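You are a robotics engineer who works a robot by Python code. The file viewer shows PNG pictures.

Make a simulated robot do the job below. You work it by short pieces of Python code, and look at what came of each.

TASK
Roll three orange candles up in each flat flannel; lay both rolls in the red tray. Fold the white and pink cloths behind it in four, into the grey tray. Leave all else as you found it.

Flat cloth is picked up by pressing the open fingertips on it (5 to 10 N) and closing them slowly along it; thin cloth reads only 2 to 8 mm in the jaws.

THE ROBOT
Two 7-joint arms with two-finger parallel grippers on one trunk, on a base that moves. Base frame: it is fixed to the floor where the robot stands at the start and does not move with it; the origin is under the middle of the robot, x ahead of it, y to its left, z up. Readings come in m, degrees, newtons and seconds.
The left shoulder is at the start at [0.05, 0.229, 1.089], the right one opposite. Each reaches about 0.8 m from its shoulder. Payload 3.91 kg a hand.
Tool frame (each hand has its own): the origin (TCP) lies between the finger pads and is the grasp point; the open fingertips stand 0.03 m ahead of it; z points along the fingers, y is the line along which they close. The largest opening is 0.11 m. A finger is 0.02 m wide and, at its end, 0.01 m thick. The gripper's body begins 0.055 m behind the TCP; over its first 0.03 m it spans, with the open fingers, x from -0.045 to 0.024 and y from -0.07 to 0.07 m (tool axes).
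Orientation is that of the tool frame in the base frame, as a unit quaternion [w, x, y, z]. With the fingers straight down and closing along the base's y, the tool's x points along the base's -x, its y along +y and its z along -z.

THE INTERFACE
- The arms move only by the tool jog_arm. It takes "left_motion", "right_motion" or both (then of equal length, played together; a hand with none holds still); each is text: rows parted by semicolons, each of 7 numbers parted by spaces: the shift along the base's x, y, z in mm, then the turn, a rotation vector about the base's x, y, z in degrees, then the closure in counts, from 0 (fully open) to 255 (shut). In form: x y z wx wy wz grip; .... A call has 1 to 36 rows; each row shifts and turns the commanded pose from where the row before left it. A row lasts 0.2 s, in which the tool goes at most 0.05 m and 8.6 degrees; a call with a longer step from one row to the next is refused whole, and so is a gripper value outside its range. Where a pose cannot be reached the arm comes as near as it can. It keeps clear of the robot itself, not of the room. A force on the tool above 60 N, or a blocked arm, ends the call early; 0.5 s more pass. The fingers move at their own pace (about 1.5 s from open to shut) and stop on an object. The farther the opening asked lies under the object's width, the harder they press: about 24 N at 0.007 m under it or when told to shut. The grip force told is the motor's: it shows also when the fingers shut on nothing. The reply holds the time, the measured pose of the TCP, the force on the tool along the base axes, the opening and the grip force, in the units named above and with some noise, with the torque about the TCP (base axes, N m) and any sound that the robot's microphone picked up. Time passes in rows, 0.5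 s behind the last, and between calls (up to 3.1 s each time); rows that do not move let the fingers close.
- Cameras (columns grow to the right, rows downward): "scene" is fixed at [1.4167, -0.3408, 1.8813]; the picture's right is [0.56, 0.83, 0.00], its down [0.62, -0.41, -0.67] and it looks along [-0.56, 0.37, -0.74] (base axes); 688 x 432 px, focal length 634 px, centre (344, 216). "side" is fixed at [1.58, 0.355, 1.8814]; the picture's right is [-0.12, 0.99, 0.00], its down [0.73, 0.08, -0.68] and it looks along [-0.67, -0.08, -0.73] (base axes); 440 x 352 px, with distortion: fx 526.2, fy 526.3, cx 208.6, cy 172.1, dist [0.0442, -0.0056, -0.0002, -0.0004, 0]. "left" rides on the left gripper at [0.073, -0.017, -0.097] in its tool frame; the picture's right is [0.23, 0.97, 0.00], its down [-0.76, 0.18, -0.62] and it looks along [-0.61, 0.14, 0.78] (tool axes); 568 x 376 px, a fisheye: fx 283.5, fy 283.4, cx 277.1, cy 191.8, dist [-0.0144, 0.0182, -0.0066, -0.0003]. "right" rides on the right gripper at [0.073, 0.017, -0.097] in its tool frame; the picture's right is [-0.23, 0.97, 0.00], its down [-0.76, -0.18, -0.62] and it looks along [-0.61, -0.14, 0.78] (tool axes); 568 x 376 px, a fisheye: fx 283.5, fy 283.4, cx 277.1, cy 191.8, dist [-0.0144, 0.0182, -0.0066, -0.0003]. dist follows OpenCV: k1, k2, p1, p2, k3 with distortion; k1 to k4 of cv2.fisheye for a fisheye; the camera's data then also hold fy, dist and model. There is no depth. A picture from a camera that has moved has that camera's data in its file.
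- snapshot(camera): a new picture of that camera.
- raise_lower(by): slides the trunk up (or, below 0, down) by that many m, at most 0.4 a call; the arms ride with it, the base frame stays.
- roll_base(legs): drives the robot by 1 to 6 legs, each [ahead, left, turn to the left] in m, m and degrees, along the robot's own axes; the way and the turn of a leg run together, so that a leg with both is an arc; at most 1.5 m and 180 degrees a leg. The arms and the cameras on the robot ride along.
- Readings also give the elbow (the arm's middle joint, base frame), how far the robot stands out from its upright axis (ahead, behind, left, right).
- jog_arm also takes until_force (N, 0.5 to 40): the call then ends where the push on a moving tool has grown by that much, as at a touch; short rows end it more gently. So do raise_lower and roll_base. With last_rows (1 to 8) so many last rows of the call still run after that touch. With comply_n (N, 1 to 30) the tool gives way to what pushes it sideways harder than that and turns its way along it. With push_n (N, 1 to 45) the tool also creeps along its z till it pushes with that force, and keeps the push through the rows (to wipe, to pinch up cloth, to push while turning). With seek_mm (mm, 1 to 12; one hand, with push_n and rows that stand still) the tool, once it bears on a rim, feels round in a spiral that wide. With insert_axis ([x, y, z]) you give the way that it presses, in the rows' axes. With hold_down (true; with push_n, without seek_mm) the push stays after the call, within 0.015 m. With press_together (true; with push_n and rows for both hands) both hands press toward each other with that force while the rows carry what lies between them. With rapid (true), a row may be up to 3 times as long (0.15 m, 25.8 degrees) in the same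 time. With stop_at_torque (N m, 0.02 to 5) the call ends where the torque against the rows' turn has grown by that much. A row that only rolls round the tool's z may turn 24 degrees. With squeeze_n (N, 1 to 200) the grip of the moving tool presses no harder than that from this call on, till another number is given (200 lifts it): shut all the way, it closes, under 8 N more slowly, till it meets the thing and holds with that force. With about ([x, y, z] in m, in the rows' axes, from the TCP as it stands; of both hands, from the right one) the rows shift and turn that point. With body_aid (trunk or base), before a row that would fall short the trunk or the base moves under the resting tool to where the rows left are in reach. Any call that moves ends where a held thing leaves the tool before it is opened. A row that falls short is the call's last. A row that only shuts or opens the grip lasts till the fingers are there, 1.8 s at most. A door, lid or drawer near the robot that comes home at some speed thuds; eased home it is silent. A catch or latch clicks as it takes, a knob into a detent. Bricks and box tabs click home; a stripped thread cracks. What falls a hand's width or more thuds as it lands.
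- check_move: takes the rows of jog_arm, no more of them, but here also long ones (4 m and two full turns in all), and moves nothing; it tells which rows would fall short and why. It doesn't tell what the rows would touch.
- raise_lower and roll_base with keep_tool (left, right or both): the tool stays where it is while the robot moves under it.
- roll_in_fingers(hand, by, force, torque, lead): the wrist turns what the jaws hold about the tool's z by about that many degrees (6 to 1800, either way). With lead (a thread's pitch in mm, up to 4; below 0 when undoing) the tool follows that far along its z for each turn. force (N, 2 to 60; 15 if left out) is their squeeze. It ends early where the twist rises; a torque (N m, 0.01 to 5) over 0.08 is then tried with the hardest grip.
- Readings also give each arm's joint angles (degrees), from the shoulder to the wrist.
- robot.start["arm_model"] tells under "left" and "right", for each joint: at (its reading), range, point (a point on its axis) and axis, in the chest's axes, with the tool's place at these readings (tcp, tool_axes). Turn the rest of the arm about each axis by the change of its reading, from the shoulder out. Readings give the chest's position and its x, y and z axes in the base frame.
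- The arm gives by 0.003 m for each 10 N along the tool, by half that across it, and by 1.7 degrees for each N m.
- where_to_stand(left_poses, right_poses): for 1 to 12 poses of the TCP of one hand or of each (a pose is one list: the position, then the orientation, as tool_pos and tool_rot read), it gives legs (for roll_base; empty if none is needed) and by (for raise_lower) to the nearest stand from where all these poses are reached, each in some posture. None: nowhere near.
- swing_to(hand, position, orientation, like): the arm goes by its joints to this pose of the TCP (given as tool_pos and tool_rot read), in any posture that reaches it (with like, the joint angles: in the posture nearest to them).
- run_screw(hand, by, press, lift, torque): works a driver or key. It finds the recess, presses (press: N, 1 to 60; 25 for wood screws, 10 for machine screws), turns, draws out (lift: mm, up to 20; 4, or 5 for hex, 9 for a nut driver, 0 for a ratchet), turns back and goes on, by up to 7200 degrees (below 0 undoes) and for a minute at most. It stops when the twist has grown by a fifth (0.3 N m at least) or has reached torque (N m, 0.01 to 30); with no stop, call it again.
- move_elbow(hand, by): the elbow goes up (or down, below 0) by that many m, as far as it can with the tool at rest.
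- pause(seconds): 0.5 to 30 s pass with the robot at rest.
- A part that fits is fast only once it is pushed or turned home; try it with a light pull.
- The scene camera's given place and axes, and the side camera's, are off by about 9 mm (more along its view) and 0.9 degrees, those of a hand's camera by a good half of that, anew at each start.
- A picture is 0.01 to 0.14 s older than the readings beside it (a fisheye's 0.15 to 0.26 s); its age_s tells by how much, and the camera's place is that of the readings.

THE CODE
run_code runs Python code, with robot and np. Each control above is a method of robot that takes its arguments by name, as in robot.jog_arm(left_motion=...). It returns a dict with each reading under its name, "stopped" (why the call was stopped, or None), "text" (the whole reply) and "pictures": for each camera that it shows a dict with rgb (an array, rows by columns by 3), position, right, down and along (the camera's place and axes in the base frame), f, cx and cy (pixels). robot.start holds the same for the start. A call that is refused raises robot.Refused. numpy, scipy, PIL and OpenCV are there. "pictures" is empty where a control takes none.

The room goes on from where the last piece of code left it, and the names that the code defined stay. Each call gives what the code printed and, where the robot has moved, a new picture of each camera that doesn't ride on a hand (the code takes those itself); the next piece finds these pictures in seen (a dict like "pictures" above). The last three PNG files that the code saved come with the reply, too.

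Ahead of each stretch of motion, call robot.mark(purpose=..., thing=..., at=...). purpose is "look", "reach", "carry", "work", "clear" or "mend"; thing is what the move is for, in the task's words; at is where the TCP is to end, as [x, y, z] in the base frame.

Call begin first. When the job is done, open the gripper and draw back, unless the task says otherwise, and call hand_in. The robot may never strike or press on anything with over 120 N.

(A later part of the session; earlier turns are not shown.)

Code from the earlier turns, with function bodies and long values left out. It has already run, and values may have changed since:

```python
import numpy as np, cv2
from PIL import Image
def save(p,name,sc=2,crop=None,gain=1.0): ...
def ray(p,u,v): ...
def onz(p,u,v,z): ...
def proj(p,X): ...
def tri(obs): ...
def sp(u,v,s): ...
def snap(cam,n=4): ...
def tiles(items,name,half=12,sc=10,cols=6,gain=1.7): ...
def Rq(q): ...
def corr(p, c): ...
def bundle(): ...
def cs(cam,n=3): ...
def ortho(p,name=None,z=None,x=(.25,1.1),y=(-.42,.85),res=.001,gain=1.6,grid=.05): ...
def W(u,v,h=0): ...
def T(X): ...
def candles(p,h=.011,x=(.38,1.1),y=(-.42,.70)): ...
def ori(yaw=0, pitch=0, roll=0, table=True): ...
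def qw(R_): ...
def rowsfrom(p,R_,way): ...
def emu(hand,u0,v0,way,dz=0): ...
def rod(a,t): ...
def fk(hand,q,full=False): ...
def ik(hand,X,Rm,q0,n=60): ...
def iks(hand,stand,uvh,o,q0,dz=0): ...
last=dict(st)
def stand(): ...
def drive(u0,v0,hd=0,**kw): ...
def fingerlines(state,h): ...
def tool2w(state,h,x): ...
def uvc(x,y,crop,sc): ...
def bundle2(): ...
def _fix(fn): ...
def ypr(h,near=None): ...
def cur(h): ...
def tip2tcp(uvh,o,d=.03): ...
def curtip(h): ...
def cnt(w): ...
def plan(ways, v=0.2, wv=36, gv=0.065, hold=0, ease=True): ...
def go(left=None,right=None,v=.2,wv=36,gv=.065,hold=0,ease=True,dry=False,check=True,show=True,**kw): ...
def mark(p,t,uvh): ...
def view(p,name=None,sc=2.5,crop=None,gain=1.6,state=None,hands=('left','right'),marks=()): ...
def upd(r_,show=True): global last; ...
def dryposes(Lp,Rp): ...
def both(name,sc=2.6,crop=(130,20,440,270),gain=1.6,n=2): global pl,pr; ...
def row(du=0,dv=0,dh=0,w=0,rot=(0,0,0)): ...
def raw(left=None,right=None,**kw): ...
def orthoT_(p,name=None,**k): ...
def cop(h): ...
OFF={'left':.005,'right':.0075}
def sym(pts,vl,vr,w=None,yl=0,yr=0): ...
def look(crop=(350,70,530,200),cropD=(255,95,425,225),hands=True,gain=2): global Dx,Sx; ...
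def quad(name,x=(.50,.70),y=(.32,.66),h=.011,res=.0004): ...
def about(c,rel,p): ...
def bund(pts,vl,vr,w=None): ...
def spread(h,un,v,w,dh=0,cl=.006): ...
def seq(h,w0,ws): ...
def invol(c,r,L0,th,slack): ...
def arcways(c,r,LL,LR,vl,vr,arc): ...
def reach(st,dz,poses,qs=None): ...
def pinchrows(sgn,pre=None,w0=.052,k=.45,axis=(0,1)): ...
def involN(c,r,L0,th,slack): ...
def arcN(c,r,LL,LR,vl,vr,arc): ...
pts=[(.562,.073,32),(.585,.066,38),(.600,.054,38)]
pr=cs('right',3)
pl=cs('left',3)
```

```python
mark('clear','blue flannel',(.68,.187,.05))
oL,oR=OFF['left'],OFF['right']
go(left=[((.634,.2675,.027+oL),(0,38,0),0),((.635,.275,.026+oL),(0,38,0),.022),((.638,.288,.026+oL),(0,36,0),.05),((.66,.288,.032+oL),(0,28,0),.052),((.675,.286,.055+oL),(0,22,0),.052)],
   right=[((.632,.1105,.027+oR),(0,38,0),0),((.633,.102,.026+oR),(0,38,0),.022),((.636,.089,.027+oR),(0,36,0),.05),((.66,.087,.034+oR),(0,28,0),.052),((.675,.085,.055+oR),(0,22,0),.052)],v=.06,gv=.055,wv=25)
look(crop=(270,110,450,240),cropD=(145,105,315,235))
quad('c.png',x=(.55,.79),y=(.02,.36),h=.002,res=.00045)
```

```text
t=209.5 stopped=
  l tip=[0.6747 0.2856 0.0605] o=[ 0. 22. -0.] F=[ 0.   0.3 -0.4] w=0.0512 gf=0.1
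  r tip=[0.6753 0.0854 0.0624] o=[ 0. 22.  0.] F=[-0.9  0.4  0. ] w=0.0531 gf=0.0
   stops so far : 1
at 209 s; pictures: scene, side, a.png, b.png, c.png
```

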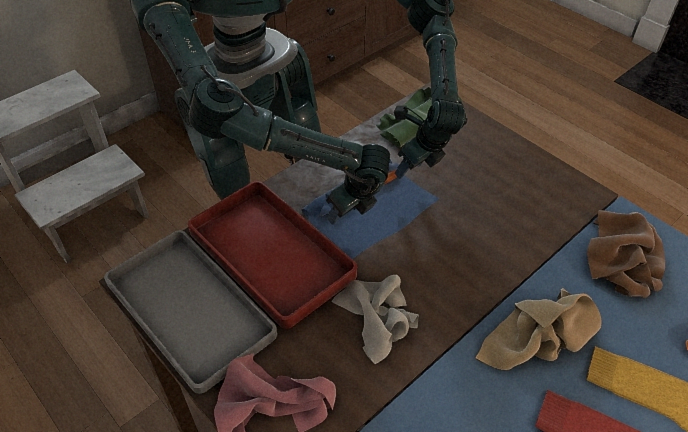

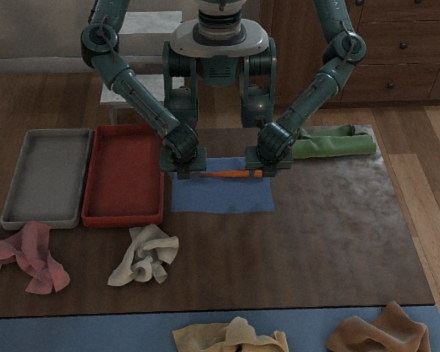

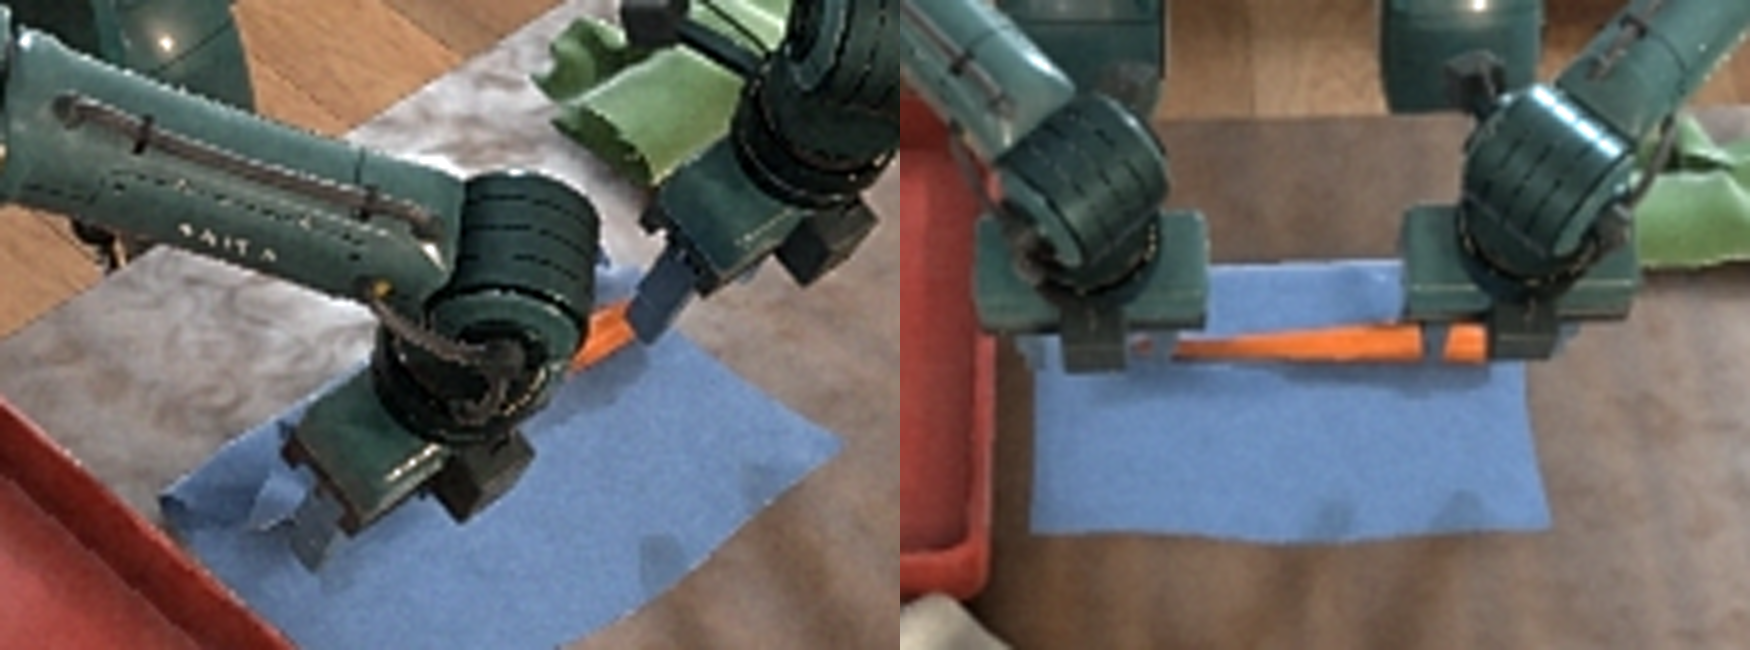

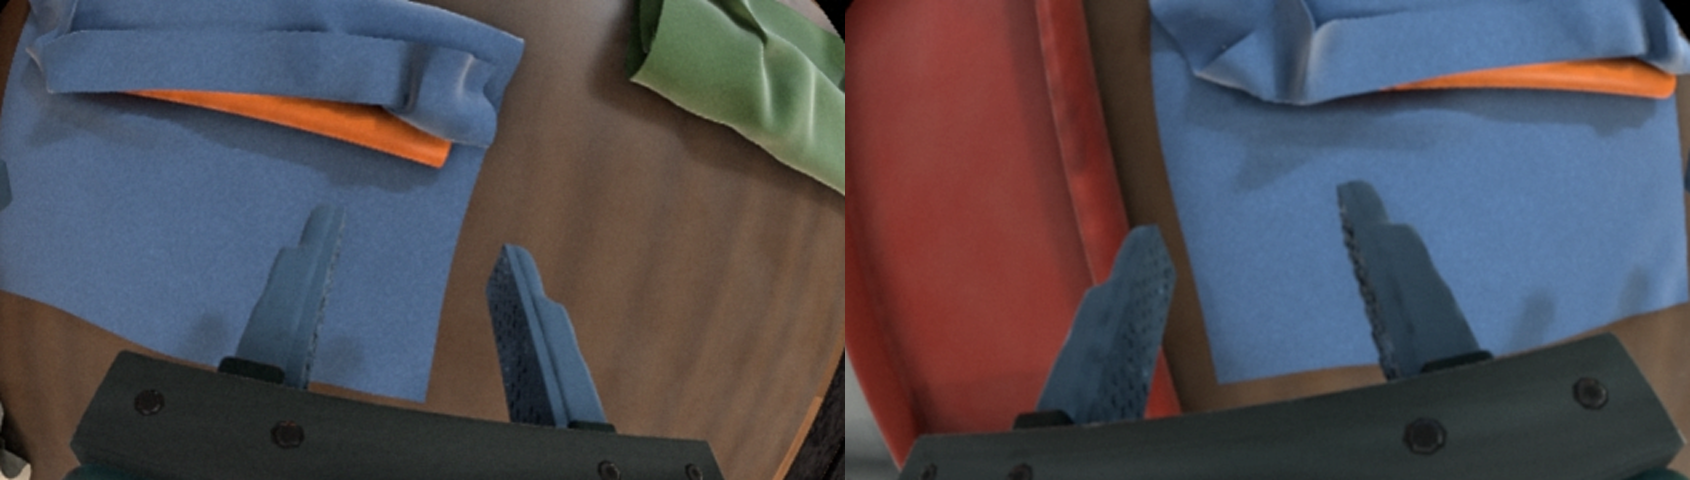

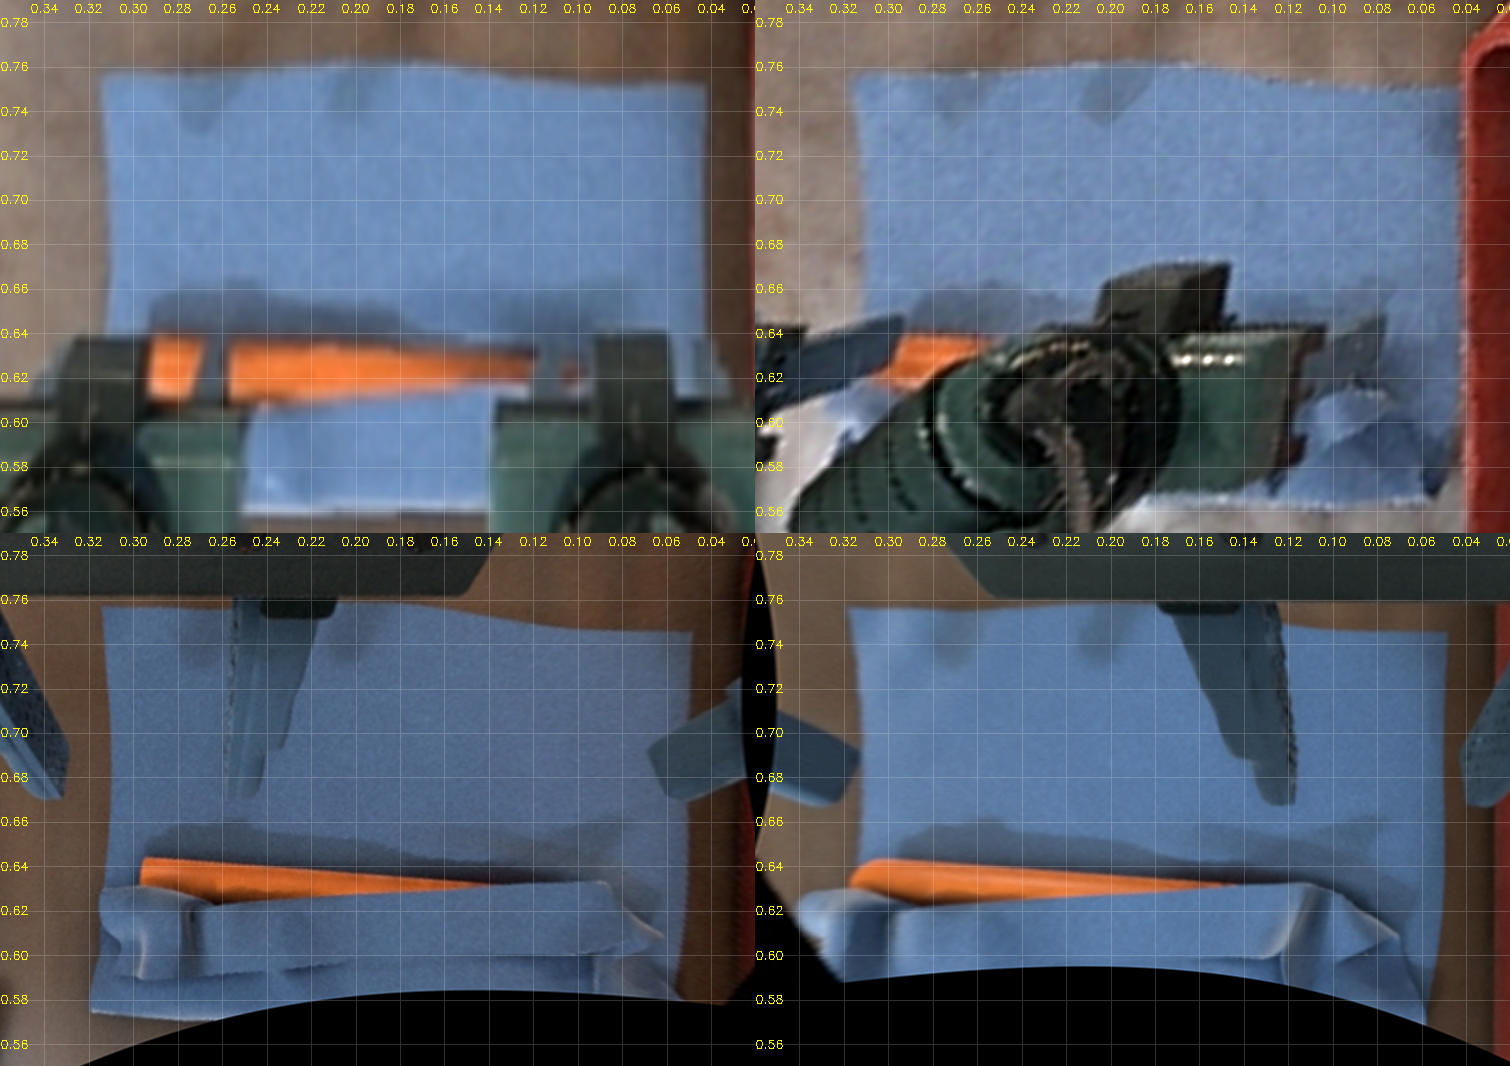

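```python
mark('work','blue flannel',(.655,.187,.028))
def br(v,hl,w=.058):
    return [((.625,v,hl+.026),(0,17,0),w),((.585,v,hl+.020),(0,15,0),w),((.579,v,hl+.006),(0,15,0),w),((.588,v,hl+.0028),(0,15,0),w),((.622,v,hl+.0026),(0,15,0),w),((.642,v,hl-.002),(0,15,0),w),((.662,v,hl+.002),(0,15,0),w),((.685,v,hl+.035),(0,16,0),.052)]
Lw=br(.265,.0285);Rw=br(.108,.028)
Lw[-1]=((.685,.278,.0635),(0,16,0),.052);Rw[-1]=((.685,.088,.066),(0,16,0),.052)
go(left=Lw,right=Rw,v=[.15,.12,.06,.04,.045,.045,.08,.1])
look(crop=(270,110,450,240),cropD=(145,105,315,235))
quad('c.png',x=(.55,.79),y=(.02,.36),h=.002,res=.00045)
```

```text
t=213.5 stopped=
  l tip=[0.6858 0.2787 0.063 ] o=[ 0. 16. -0.] F=[ 0.   0.5 -0.2] w=0.0538 gf=0.0
  r tip=[0.6855 0.0872 0.0662] o=[-0. 16. -0.] F=[-0.7  0.3  0.2] w=0.0511 gf=0.0
   stops so far : 1
at 214 s; pictures: scene, side, a.png, b.png, c.png
```

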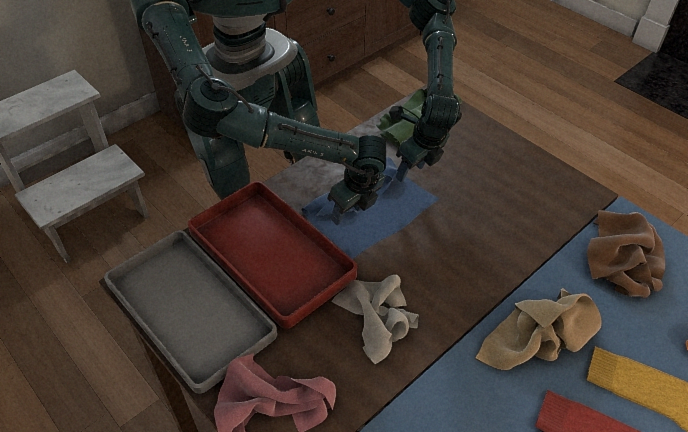

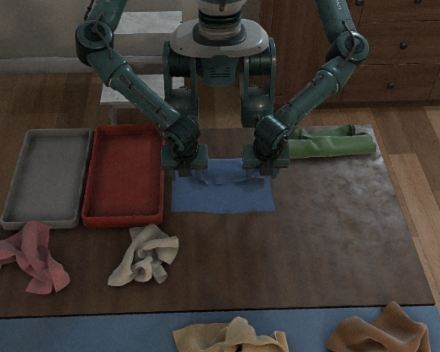

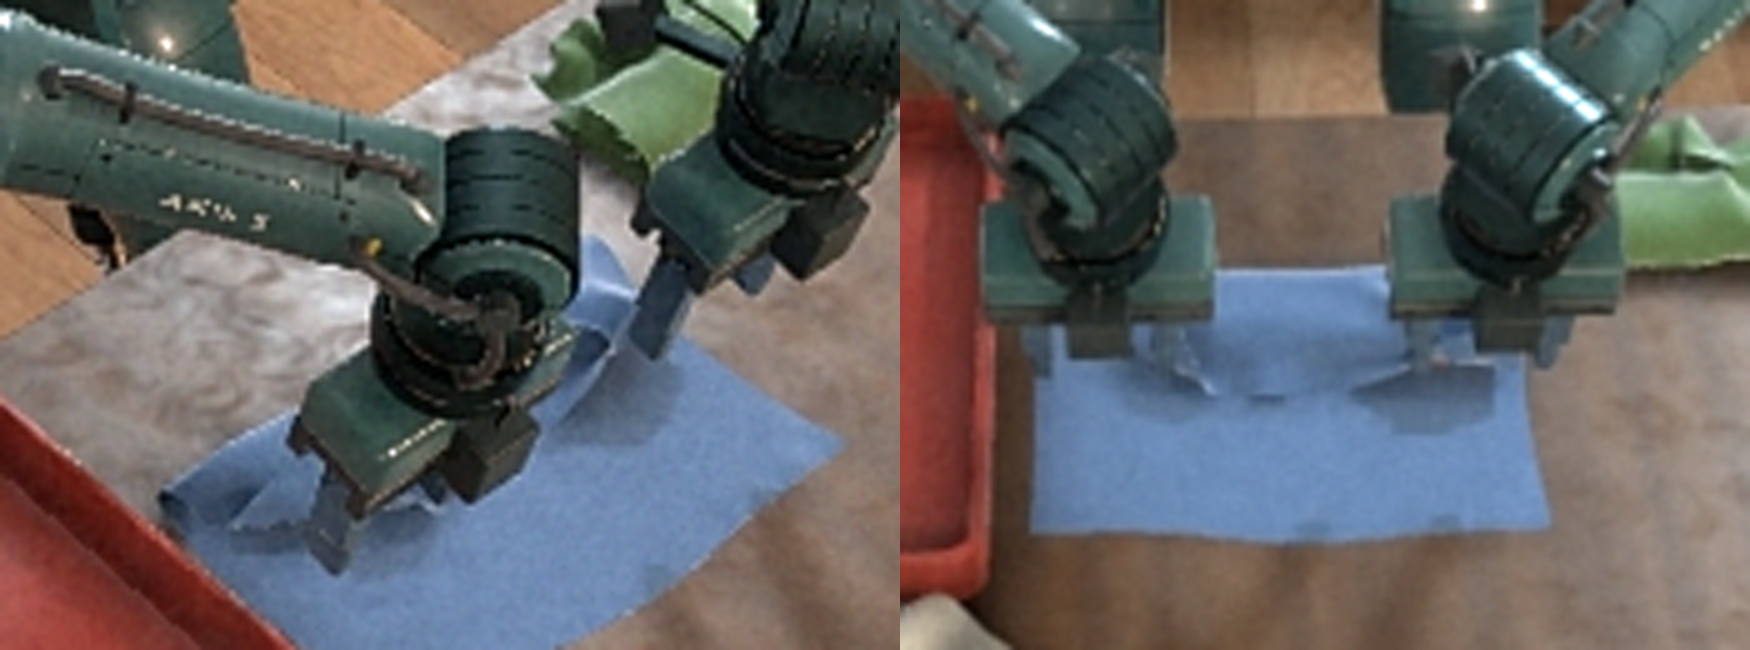

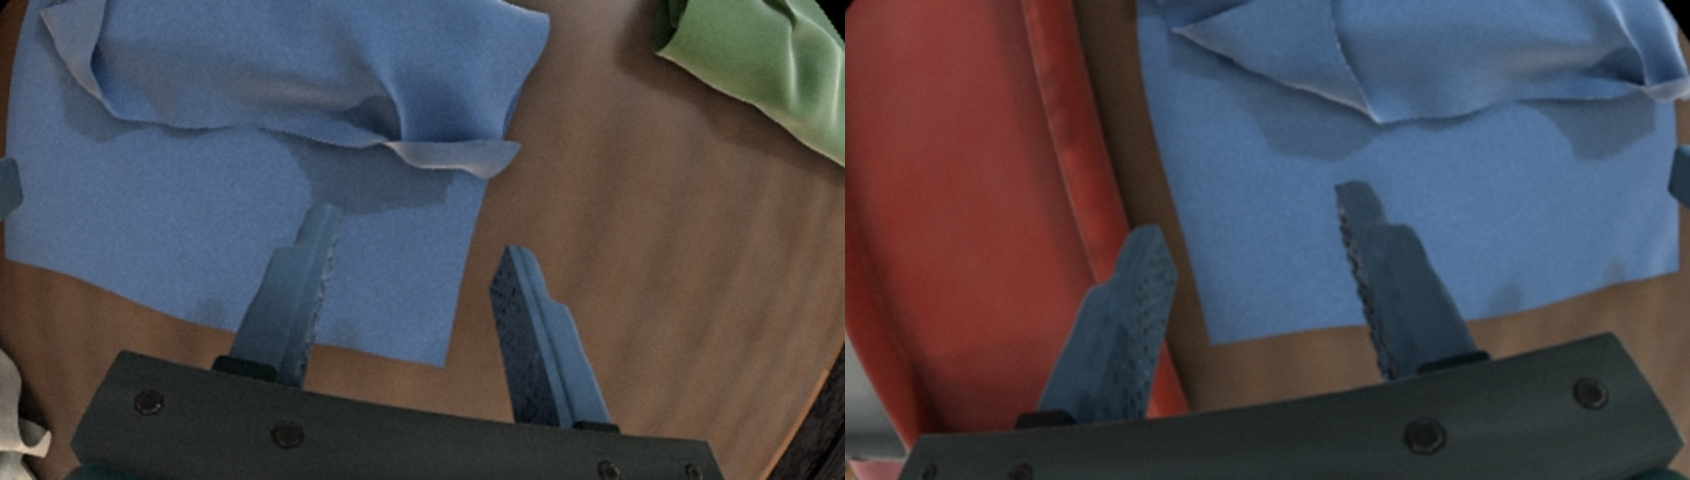

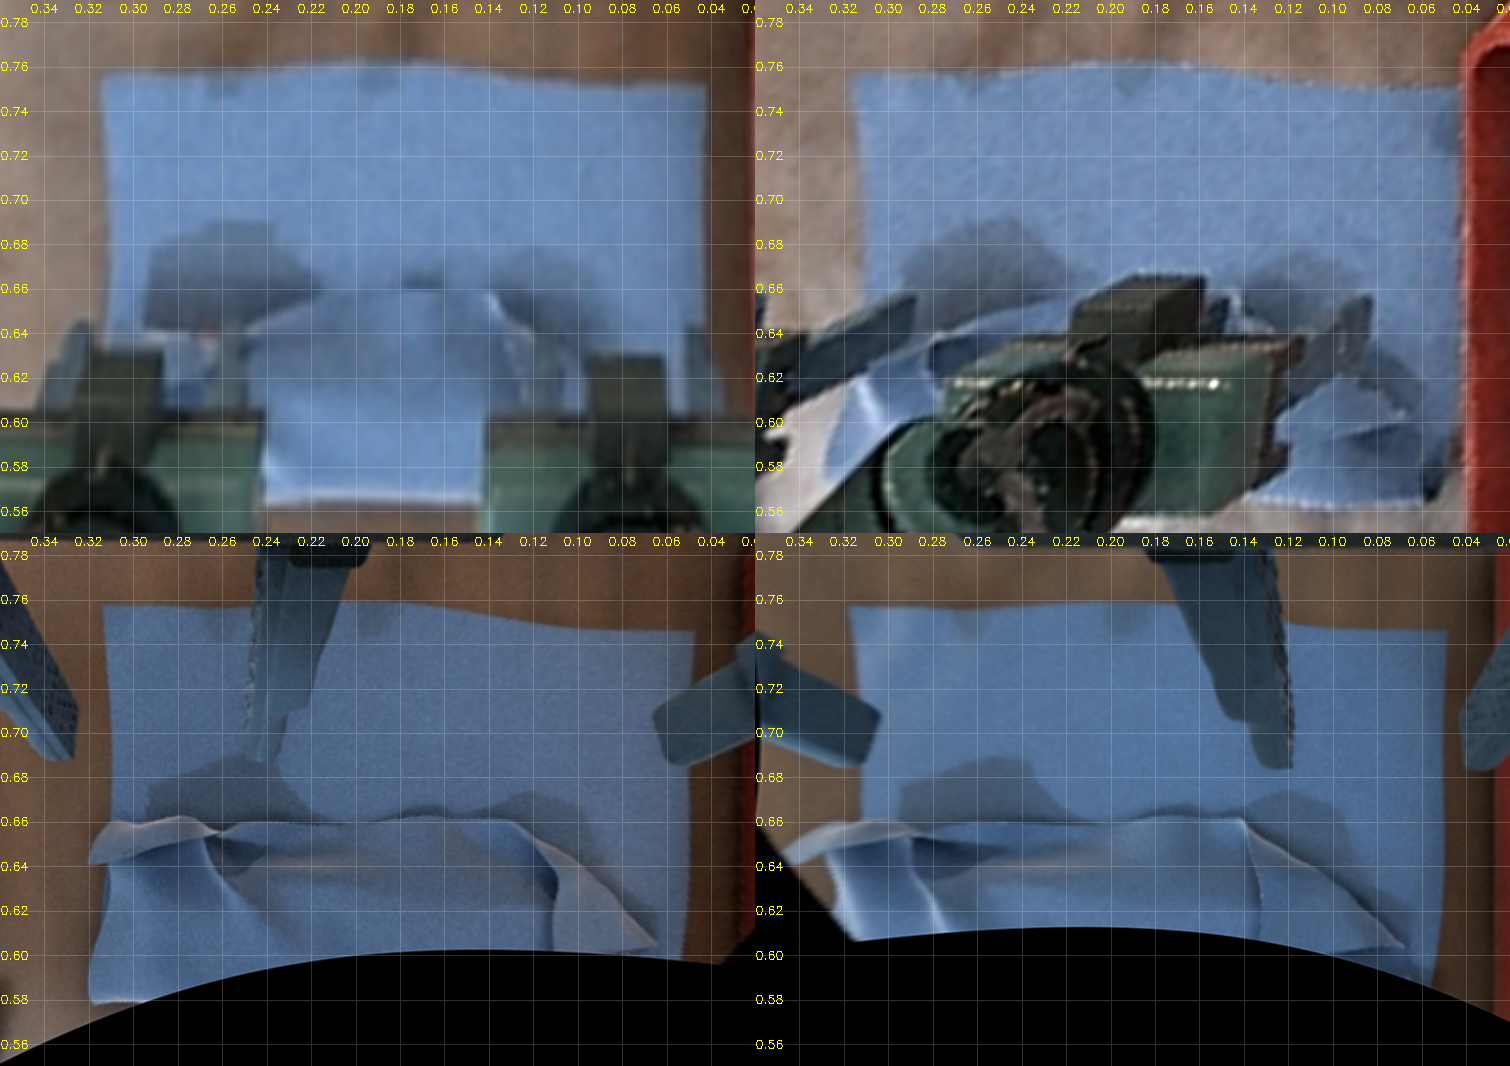

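```python
st=stand(); print(st,last['chest position'],last['trunk travel left (down, up)'])
for dz in(.128,.10,.08,.06,.04):
  for pp in (15,20,25):
    P=[]
    for h,v1,v2 in(('left',.279,.257),('right',.083,.105)):
        P+=[(h,(.742 if h=='left' else .733,v2,.01),(0,pp)),(h,(.64,v2,.105),(0,-30)),(h,(.58,v2,.07),(0,-38)),(h,(.545,v2,.022),(0,-38))]
    print(dz,pp,reach(st,dz,P).replace('e=0.000 ',''))
```

```text
[ 0.20813469  0.18934984 -0.1       ] [0.1812, 0.2178, 1.2571] [-0.477, 0.026]
0.128 15 l j4=31 | l j4=120 | l j4=128 | l j4=125 | r j4=40 | r j4=121 | r j4=130 | r j4=127
0.128 20 l e=0.006 j4=2 | l e=0.243 j4=2 | l e=0.299 j4=2 | l e=0.289 j4=2 | r j4=24 | r j4=121 | r j4=130 | r j4=127
0.128 25 l e=0.024 j4=4 | l e=0.243 j4=2 | l e=0.299 j4=2 | l e=0.289 j4=2 | r e=0.014 j4=6 | r e=0.247 j4=2 | r e=0.302 j4=2 | r e=0.292 j4=2
0.1 15 l j4=38 | l j4=122 | l j4=131 | l j4=129 | r j4=46 | r j4=124 | r j4=133 | r j4=131
0.1 20 l j4=19 | l j4=122 | l j4=131 | l j4=129 | r j4=33 | r j4=124 | r j4=133 | r j4=131
0.1 25 l e=0.016 j4=4 | l e=0.249 j4=2 | l e=0.310 j4=2 | l e=0.314 j4=2 | r e=0.003 j4=11 | r j4=124 | r j4=133 | r j4=131
0.08 15 l j4=42 | l j4=123 | l j4=133 | l j4=132 | r j4=49 | r j4=125 | r j4=135 | r j4=134
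0.08 20 l j4=27 | l j4=123 | l j4=133 | l j4=132 | r j4=38 | r j4=125 | r j4=135 | r j4=134
0.08 25 l e=0.011 j4=4 | l e=0.252 j4=2 | l e=0.316 j4=2 | l e=0.325 j4=2 | r j4=18 | r j4=125 | r j4=135 | r j4=134
0.06 15 l j4=45 | l j4=124 | l j4=135 | l j4=135 | r j4=51 | r j4=126 | r j4=137 | r j4=137
0.06 20 l j4=32 | l j4=124 | l j4=135 | l j4=135 | r j4=41 | r j4=126 | r j4=137 | r j4=137
0.06 25 l e=0.005 j4=2 | l e=0.254 j4=2 | l e=0.321 j4=2 | l e=0.334 j4=2 | r j4=26 | r j4=126 | r j4=137 | r j4=137
0.04 15 l j4=47 | l j4=125 | l j4=137 | l j4=137 | r j4=54 | r j4=126 | r j4=139 | r j4=139
0.04 20 l j4=36 | l j4=125 | l j4=137 | l j4=137 | r j4=44 | r j4=126 | r j4=139 | r j4=139
0.04 25 l j4=8 | l j4=125 | l j4=137 | l j4=137 | r j4=30 | r j4=126 | r j4=139 | r j4=139
at 214 s; pictures: none, as the robot has not moved
```

```python
mark('reach','blue flannel',(.737,.18,.02))
drive(.243,.189,0)
upd(robot.raise_lower(by=-.03))
go(left=[((.741,.2795,.022),(0,25,0),.052)],right=[((.731,.083,.0245),(0,25,.3),.052)],v=.1,wv=25)
look(crop=(270,110,450,240),cropD=(145,105,315,235))
quad('c.png',x=(.66,.79),y=(.02,.36),h=.001,res=.00045)
```

```text
t=214.7 stopped=
  l tip=[0.7204 0.2789 0.0626] o=[ 0. 16. -0.] F=[-0.1  0.7 -0.1] w=0.0538 gf=0.0
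  r tip=[0.7204 0.0881 0.0655] o=[-0. 16. -0.] F=[-0.6  0.3  0.2] w=0.0511 gf=0.1
   stopped : None
   text : time_s: 214.7
left_tool_pos: [0.6814, 0.38, 0.8864]
left_tool_rot: [-0.139, -0.072, 0.988, -0.01]
left_force: [-0.1, 0.7, -0.1]
left_ft_torque: [-0.09, -0.01, 0.02]
left_grip_width: 0.0538
left_gripper_force: 0.0
left_joint angles: [63.1, 15.8, -79.3, 63.9, 77.2, -92.2, 46.9]
left_elbow: [0.492, 0.5602, 1.123]
right_tool_pos: [0.7085, 0.1912, 0.8894]
right_tool_rot: [-0.137, -0.07, 0.988, -0.012]
right_force: [-0.6, 0.3, 0.2]
right_ft_torque: [-0.04, -0.08, 0.04]
right_grip_width: 0.0511
right_gripper_force: 0.1
right_joint angles: [75.0, 17.8, -100.7, 65.6, 94.9, -81.0, 47.5]
right_elbow: [0.595, -0.0309, 1.1761]
trunk travel left (down, up): [-0.477, 0.026]
robot x, y, heading: [0.2146, 0.2205, 8.1]
stands out: [0.59, 0.3, 0.36, 0.38]
chest position: [0.2159, 0.2225, 1.2571]
chest axes: [[0.9898, 0.1427, -0.0007], [-0.1427, 0.9898, -0.0001], [0.0007, 0.0002, 1.0]]
stops so far: 1
   time_s : 214.7
   left_tool_pos : [0.6814, 0.38, 0.8864]
   left_tool_rot : [-0.139, -0.072, 0.988, -0.01]
   left_force : [-0.1, 0.7, -0.1]
   left_ft_torque : [-0.09, -0.01, 0.02]
   left_grip_width : 0.0538
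   left_gripper_force : 0.0
   left_joint angles : [63.1, 15.8, -79.3, 63.9, 77.2, -92.2, 46.9]
   left_elbow : [0.492, 0.5602, 1.123]
   right_tool_pos : [0.7085, 0.1912, 0.8894]
   right_tool_rot : [-0.137, -0.07, 0.988, -0.012]
   right_force : [-0.6, 0.3, 0.2]
   right_ft_torque : [-0.04, -0.08, 0.04]
   right_grip_width : 0.0511
   right_gripper_force : 0.1
   right_joint angles : [75.0, 17.8, -100.7, 65.6, 94.9, -81.0, 47.5]
   right_elbow : [0.595, -0.0309, 1.1761]
   trunk travel left (down, up) : [-0.477, 0.026]
   robot x, y, heading : [0.2146, 0.2205, 8.1]
   stands out : [0.59, 0.3, 0.36, 0.38]
   chest position : [0.2159, 0.2225, 1.2571]
   chest axes : [[0.9898, 0.1427, -0.0007], [-0.1427, 0.9898, -0.0001], [0.0007, 0.0002, 1.0]]
   stops so far : 1
   pictures : {}
stand [ 0.2439  0.1876 -0.1   ]
t=215.7 stopped=
  l tip=[0.7196 0.2788 0.0339] o=[ 0. 16. -0.] F=[-0.2  0.6 -0.1] w=0.0538 gf=0.1
  r tip=[0.72   0.088  0.0366] o=[-0. 16. -0.] F=[-0.4  0.3  0.3] w=0.0511 gf=0.0
   stopped : None
   text : time_s: 215.7
left_tool_pos: [0.6807, 0.3798, 0.8577]
left_tool_rot: [-0.139, -0.072, 0.988, -0.01]
left_force: [-0.2, 0.6, -0.1]
left_ft_torque: [-0.08, -0.01, 0.02]
left_grip_width: 0.0538
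left_gripper_force: 0.1
left_joint angles: [62.9, 15.8, -79.0, 63.9, 76.9, -92.3, 46.9]
left_elbow: [0.492, 0.5602, 1.0931]
right_tool_pos: [0.7082, 0.1911, 0.8605]
right_tool_rot: [-0.137, -0.07, 0.988, -0.012]
right_force: [-0.4, 0.3, 0.3]
right_ft_torque: [-0.03, -0.07, 0.04]
right_grip_width: 0.0511
right_gripper_force: 0.0
right_joint angles: [74.9, 17.8, -100.4, 65.6, 94.6, -81.2, 47.5]
right_elbow: [0.595, -0.031, 1.146]
trunk travel left (down, up): [-0.447, 0.056]
robot x, y, heading: [0.2148, 0.2205, 8.1]
stands out: [0.59, 0.3, 0.36, 0.38]
chest position: [0.2155, 0.2226, 1.2278]
chest axes: [[0.9898, 0.1427, 0.0002], [-0.1427, 0.9898, 0.0], [-0.0002, 0.0, 1.0]]
stops so far: 1
   time_s : 215.7
   left_tool_pos : [0.6807, 0.3798, 0.8577]
   left_tool_rot : [-0.139, -0.072, 0.988, -0.01]
   left_force : [-0.2, 0.6, -0.1]
   left_ft_torque : [-0.08, -0.01, 0.02]
   left_grip_width : 0.0538
   left_gripper_force : 0.1
   left_joint angles : [62.9, 15.8, -79.0, 63.9, 76.9, -92.3, 46.9]
   left_elbow : [0.492, 0.5602, 1.0931]
   right_tool_pos : [0.7082, 0.1911, 0.8605]
   right_tool_rot : [-0.137, -0.07, 0.988, -0.012]
   right_force : [-0.4, 0.3, 0.3]
   right_ft_torque : [-0.03, -0.07, 0.04]
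   right_grip_width : 0.0511
   right_gripper_force : 0.0
   right_joint angles : [74.9, 17.8, -100.4, 65.6, 94.6, -81.2, 47.5]
   right_elbow : [0.595, -0.031, 1.146]
   trunk travel left (down, up) : [-0.447, 0.056]
   robot x, y, heading : [0.2148, 0.2205, 8.1]
   stands out : [0.59, 0.3, 0.36, 0.38]
   chest position : [0.2155, 0.2226, 1.2278]
   chest axes : [[0.9898, 0.1427, 0.0002], [-0.1427, 0.9898, 0.0], [-0.0002, 0.0, 1.0]]
   stops so far : 1
   pictures : {}
t=216.8 stopped=
  l tip=[0.7411 0.2794 0.0216] o=[ 0. 25. -0.] F=[-0.1  0.4 -0.4] w=0.0538 gf=0.0
  r tip=[0.7307 0.0833 0.0238] o=[-0. 25.  0.] F=[-0.7  0.5  0.3] w=0.0511 gf=0.1
   stopped : None
   text : time_s: 216.8
left_tool_pos: [0.7062, 0.3841, 0.8438]
left_tool_rot: [-0.215, -0.071, 0.974, -0.016]
left_force: [-0.1, 0.4, -0.4]
left_ft_torque: [-0.06, 0.02, 0.04]
left_grip_width: 0.0538
left_gripper_force: 0.0
left_joint angles: [65.2, 2.7, -78.5, 33.6, 80.5, -96.4, 30.5]
left_elbow: [0.514, 0.492, 1.101]
right_tool_pos: [0.724, 0.1883, 0.8459]
right_tool_rot: [-0.218, -0.069, 0.973, -0.013]
right_force: [-0.7, 0.5, 0.3]
right_ft_torque: [-0.06, -0.1, 0.07]
right_grip_width: 0.0511
right_gripper_force: 0.1
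right_joint angles: [71.5, 8.9, -98.5, 43.0, 100.2, -89.6, 33.6]
right_elbow: [0.5909, 0.017, 1.127]
left joints allow a turn about the tool's z of: [200.0, -140.0]
right joints allow a turn about the tool's z of: [140.0, -200.0]
trunk travel left (down, up): [-0.447, 0.056]
robot x, y, heading: [0.2148, 0.2205, 8.1]
stands out: [0.65, 0.3, 0.3, 0.32]
chest position: [0.2157, 0.2225, 1.2279]
chest axes: [[0.9898, 0.1427, -0.0001], [-0.1427, 0.9898, 0.0001], [0.0001, -0.0001, 1.0]]
stops so far: 1
   time_s : 216.8
   left_tool_pos : [0.7062, 0.3841, 0.8438]
   left_tool_rot : [-0.215, -0.071, 0.974, -0.016]
   left_force : [-0.1, 0.4, -0.4]
   left_ft_torque : [-0.06, 0.02, 0.04]
   left_grip_width : 0.0538
   left_gripper_force : 0.0
   left_joint angles : [65.2, 2.7, -78.5, 33.6, 80.5, -96.4, 30.5]
   left_elbow : [0.514, 0.492, 1.101]
   right_tool_pos : [0.724, 0.1883, 0.8459]
   right_tool_rot : [-0.218, -0.069, 0.973, -0.013]
   right_force : [-0.7, 0.5, 0.3]
   right_ft_torque : [-0.06, -0.1, 0.07]
   right_grip_width : 0.0511
   right_gripper_force : 0.1
   right_joint angles : [71.5, 8.9, -98.5, 43.0, 100.2, -89.6, 33.6]
   right_elbow : [0.5909, 0.017, 1.127]
   trunk travel left (down, up) : [-0.447, 0.056]
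   robot x, y, heading : [0.2148, 0.2205, 8.1]
   stands out : [0.65, 0.3, 0.3, 0.32]
   chest position : [0.2157, 0.2225, 1.2279]
   chest axes : [[0.9898, 0.1427, -0.0001], [-0.1427, 0.9898, 0.0001], [0.0001, -0.0001, 1.0]]
   stops so far : 1
   pictures : {}
at 217 s; pictures: scene, side, a.png, b.png, c.png
```

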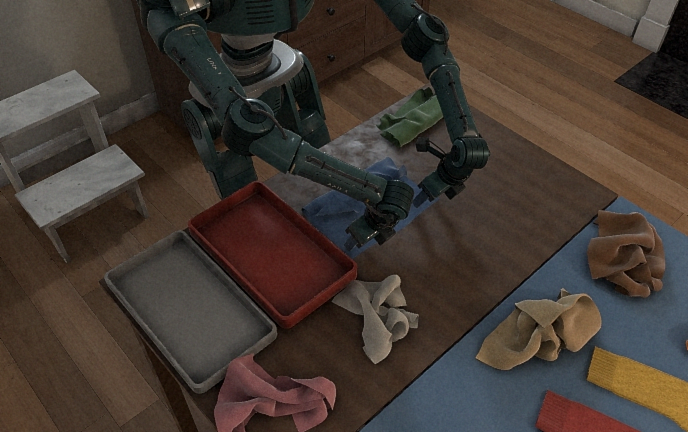

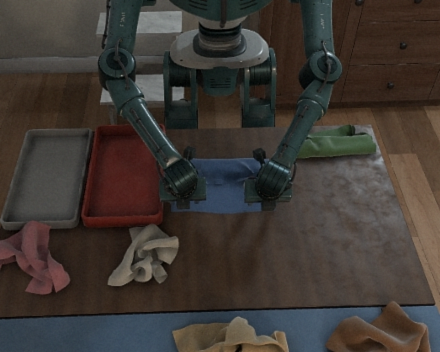

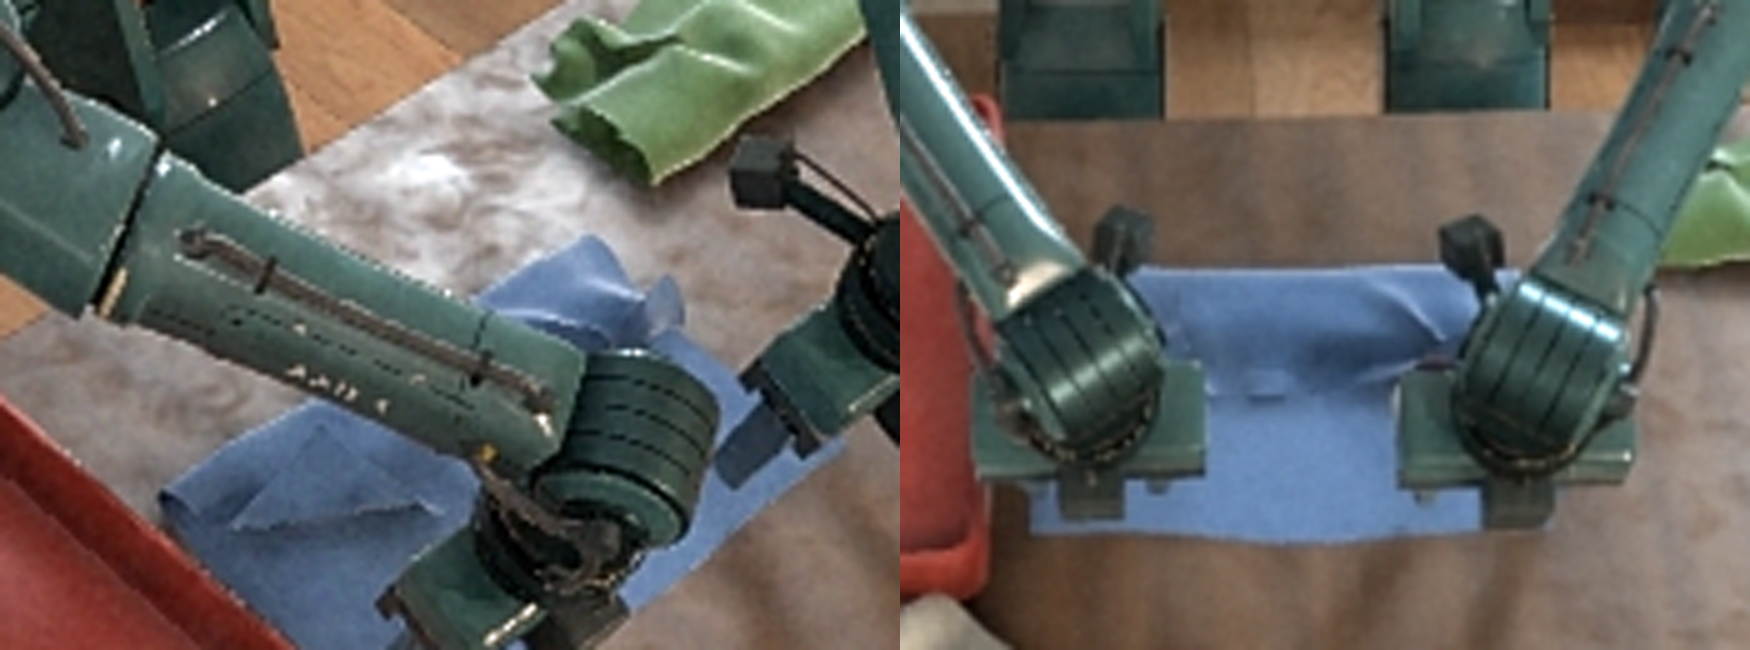

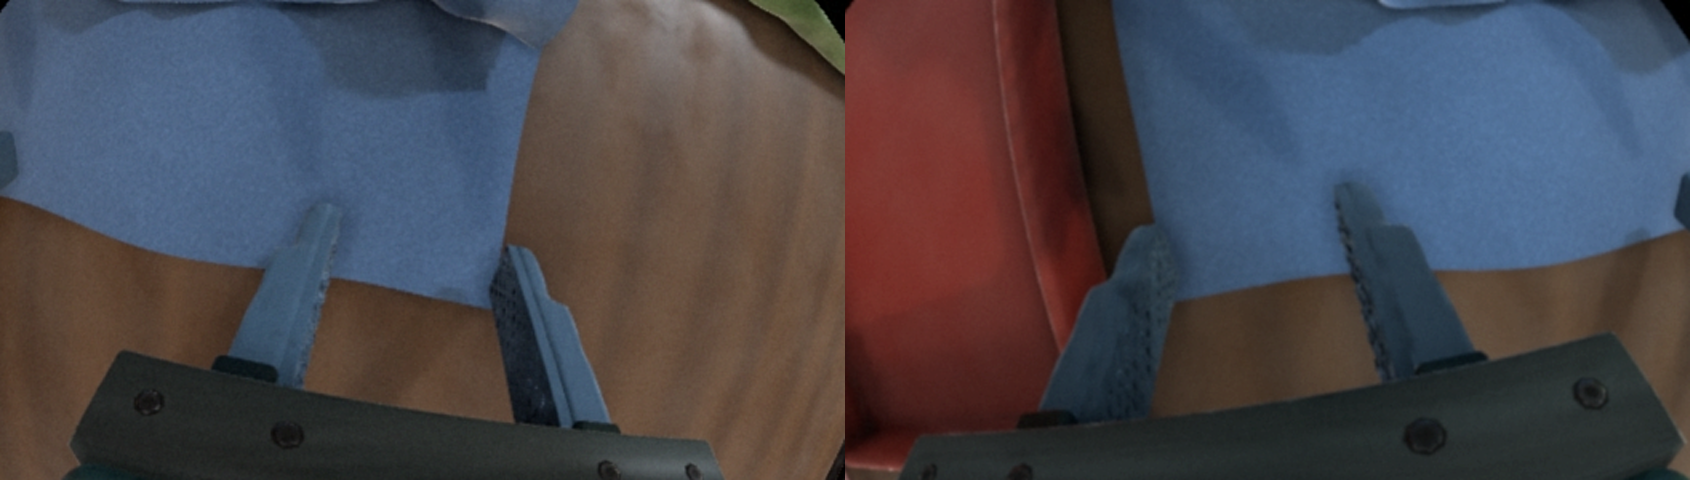

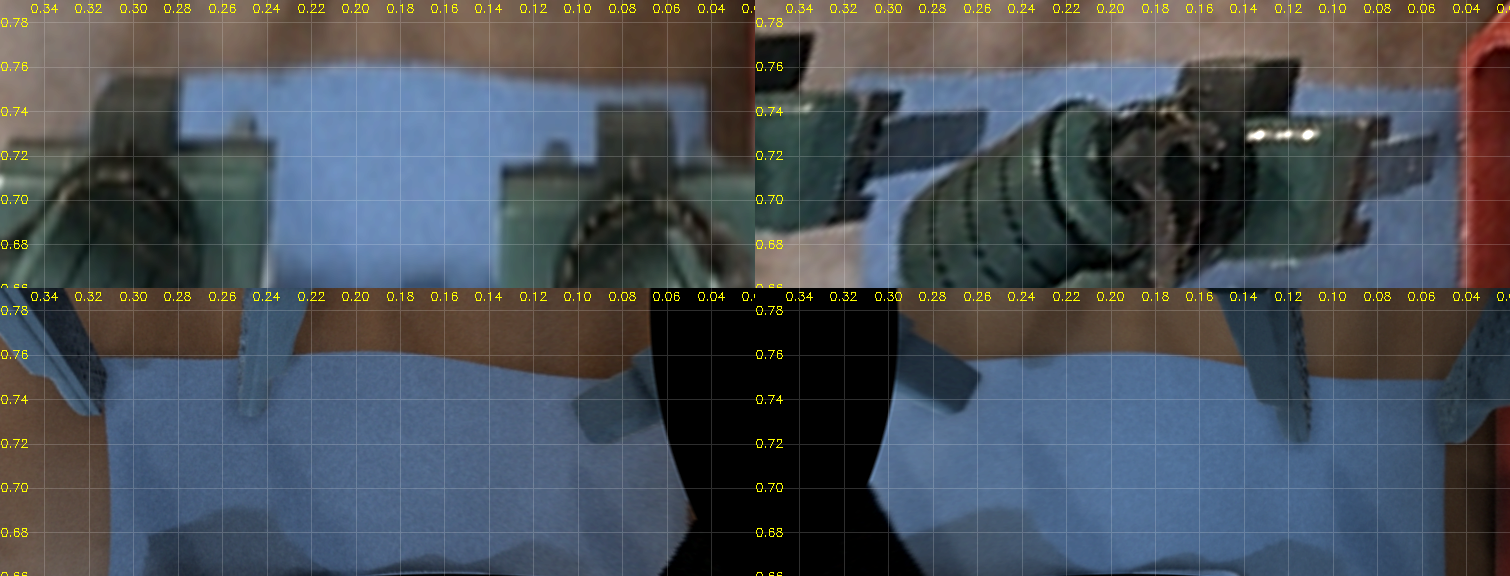

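```python
st=robot.start
T0={h:np.array(last[h+'_ft_torque']) for h in('left','right')}
go(left=[((.7445,.279,.0102),(0,25,0),.052)],right=[((.7355,.083,.012),(0,25,.5),.052)],v=.05)
z=[row(w=.052)]*4
raw(left=z,right=z,push_n=8)
print(cop('left'),cop('right'))
both('b.png')
```

```text
t=218.4 stopped=
  l tip=[0.7449 0.2789 0.0104] o=[-0. 25.  0.] F=[-0.6  0.1  2.5] w=0.0517 gf=0.1
  r tip=[0.7355 0.0826 0.0122] o=[ 0. 25.  1.] F=[-0.5  0.2  0.4] w=0.0511 gf=0.0
   stops so far : 1
t=219.5 stopped=
  l tip=[0.7444 0.2788 0.0103] o=[-0. 25.  0.] F=[1.1 1.4 9.2] w=0.0517 gf=0.1
  r tip=[0.7343 0.0827 0.0098] o=[ 0. 25.  0.] F=[1.3 0.8 9.1] w=0.0510 gf=0.0
   left_mean force : [1.03, 0.74, 6.31]
   right_mean force : [0.3, 0.39, 6.14]
   stops so far : 1
(array([-0.0025,  0.0078]), array([ 0.11, -0.02, -0.02])) (array([ 0.0008, -0.0183]), array([-0.15, -0.05,  0.03]))
at 219 s; pictures: scene, side, b.png
```

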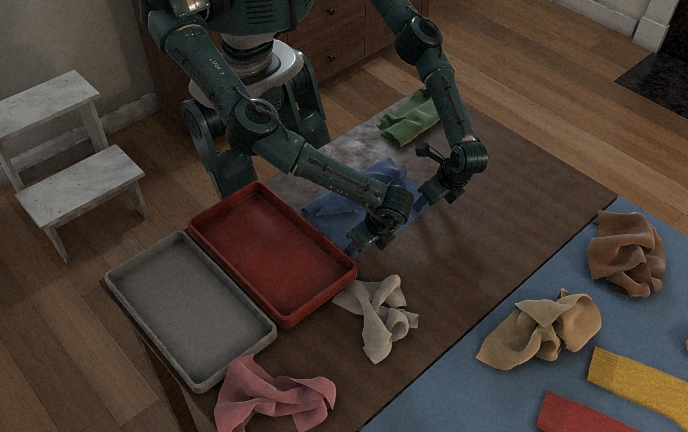

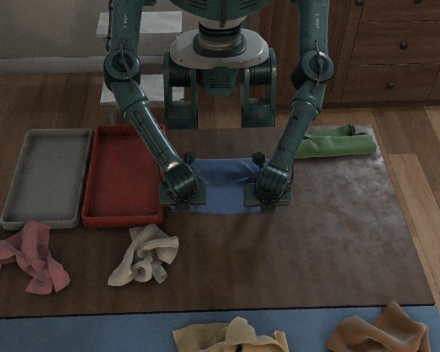

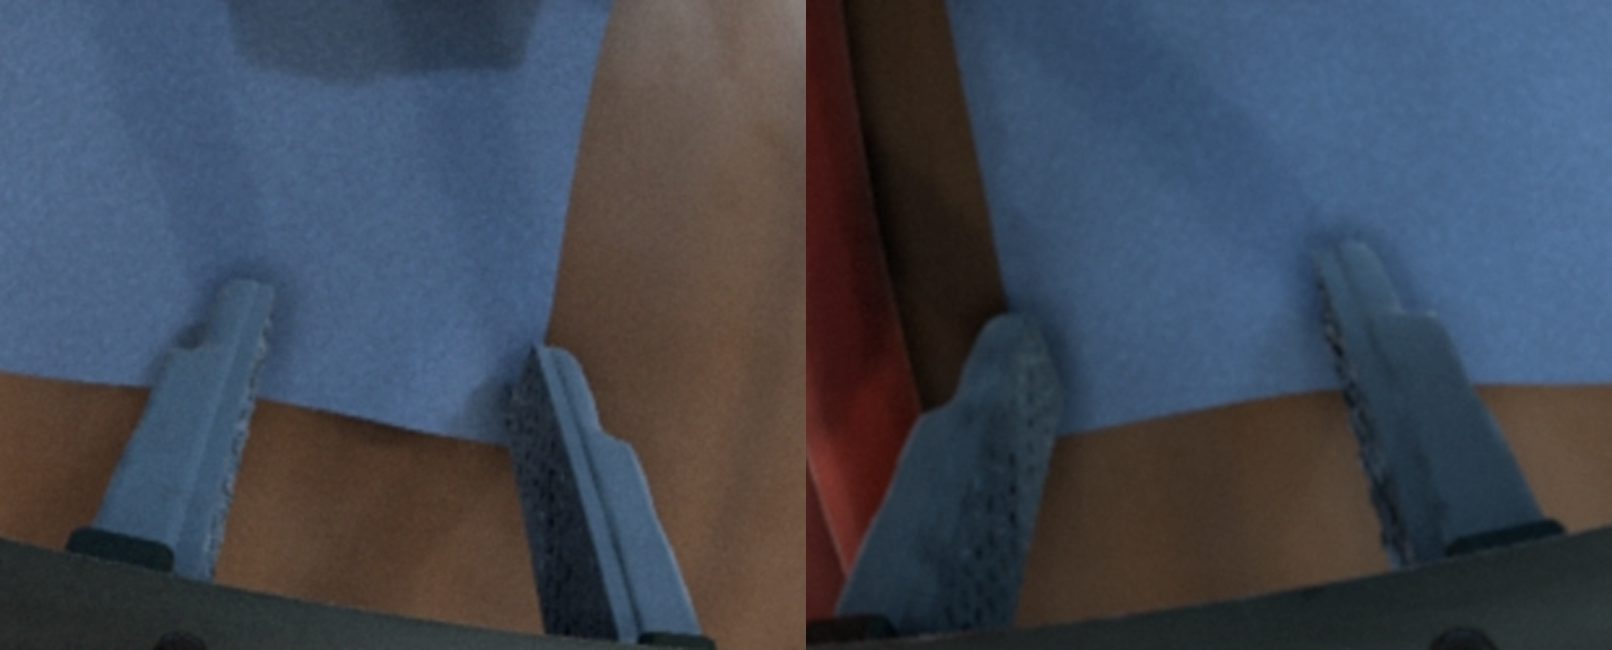

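```python
mark('work','blue flannel',(.735,.18,.03))
r=raw(left=pinchrows(-1,[row(w=.052)]),right=pinchrows(1,[row(w=.052,rot=(-.3,0,0))]),push_n=8)
look(crop=(270,110,450,240),cropD=(145,105,315,235))
```

```text
t=221.6 stopped=
  l tip=[0.7434 0.257  0.0106] o=[-0. 25.  0.] F=[-0.8  2.5  8.1] w=0.0055 gf=2.1
  r tip=[0.7332 0.1044 0.0099] o=[-0. 25.  0.] F=[-0.6 -2.1 11.1] w=0.0109 gf=23.0
   stops so far : 1
at 222 s; pictures: scene, side, a.png, b.png
```

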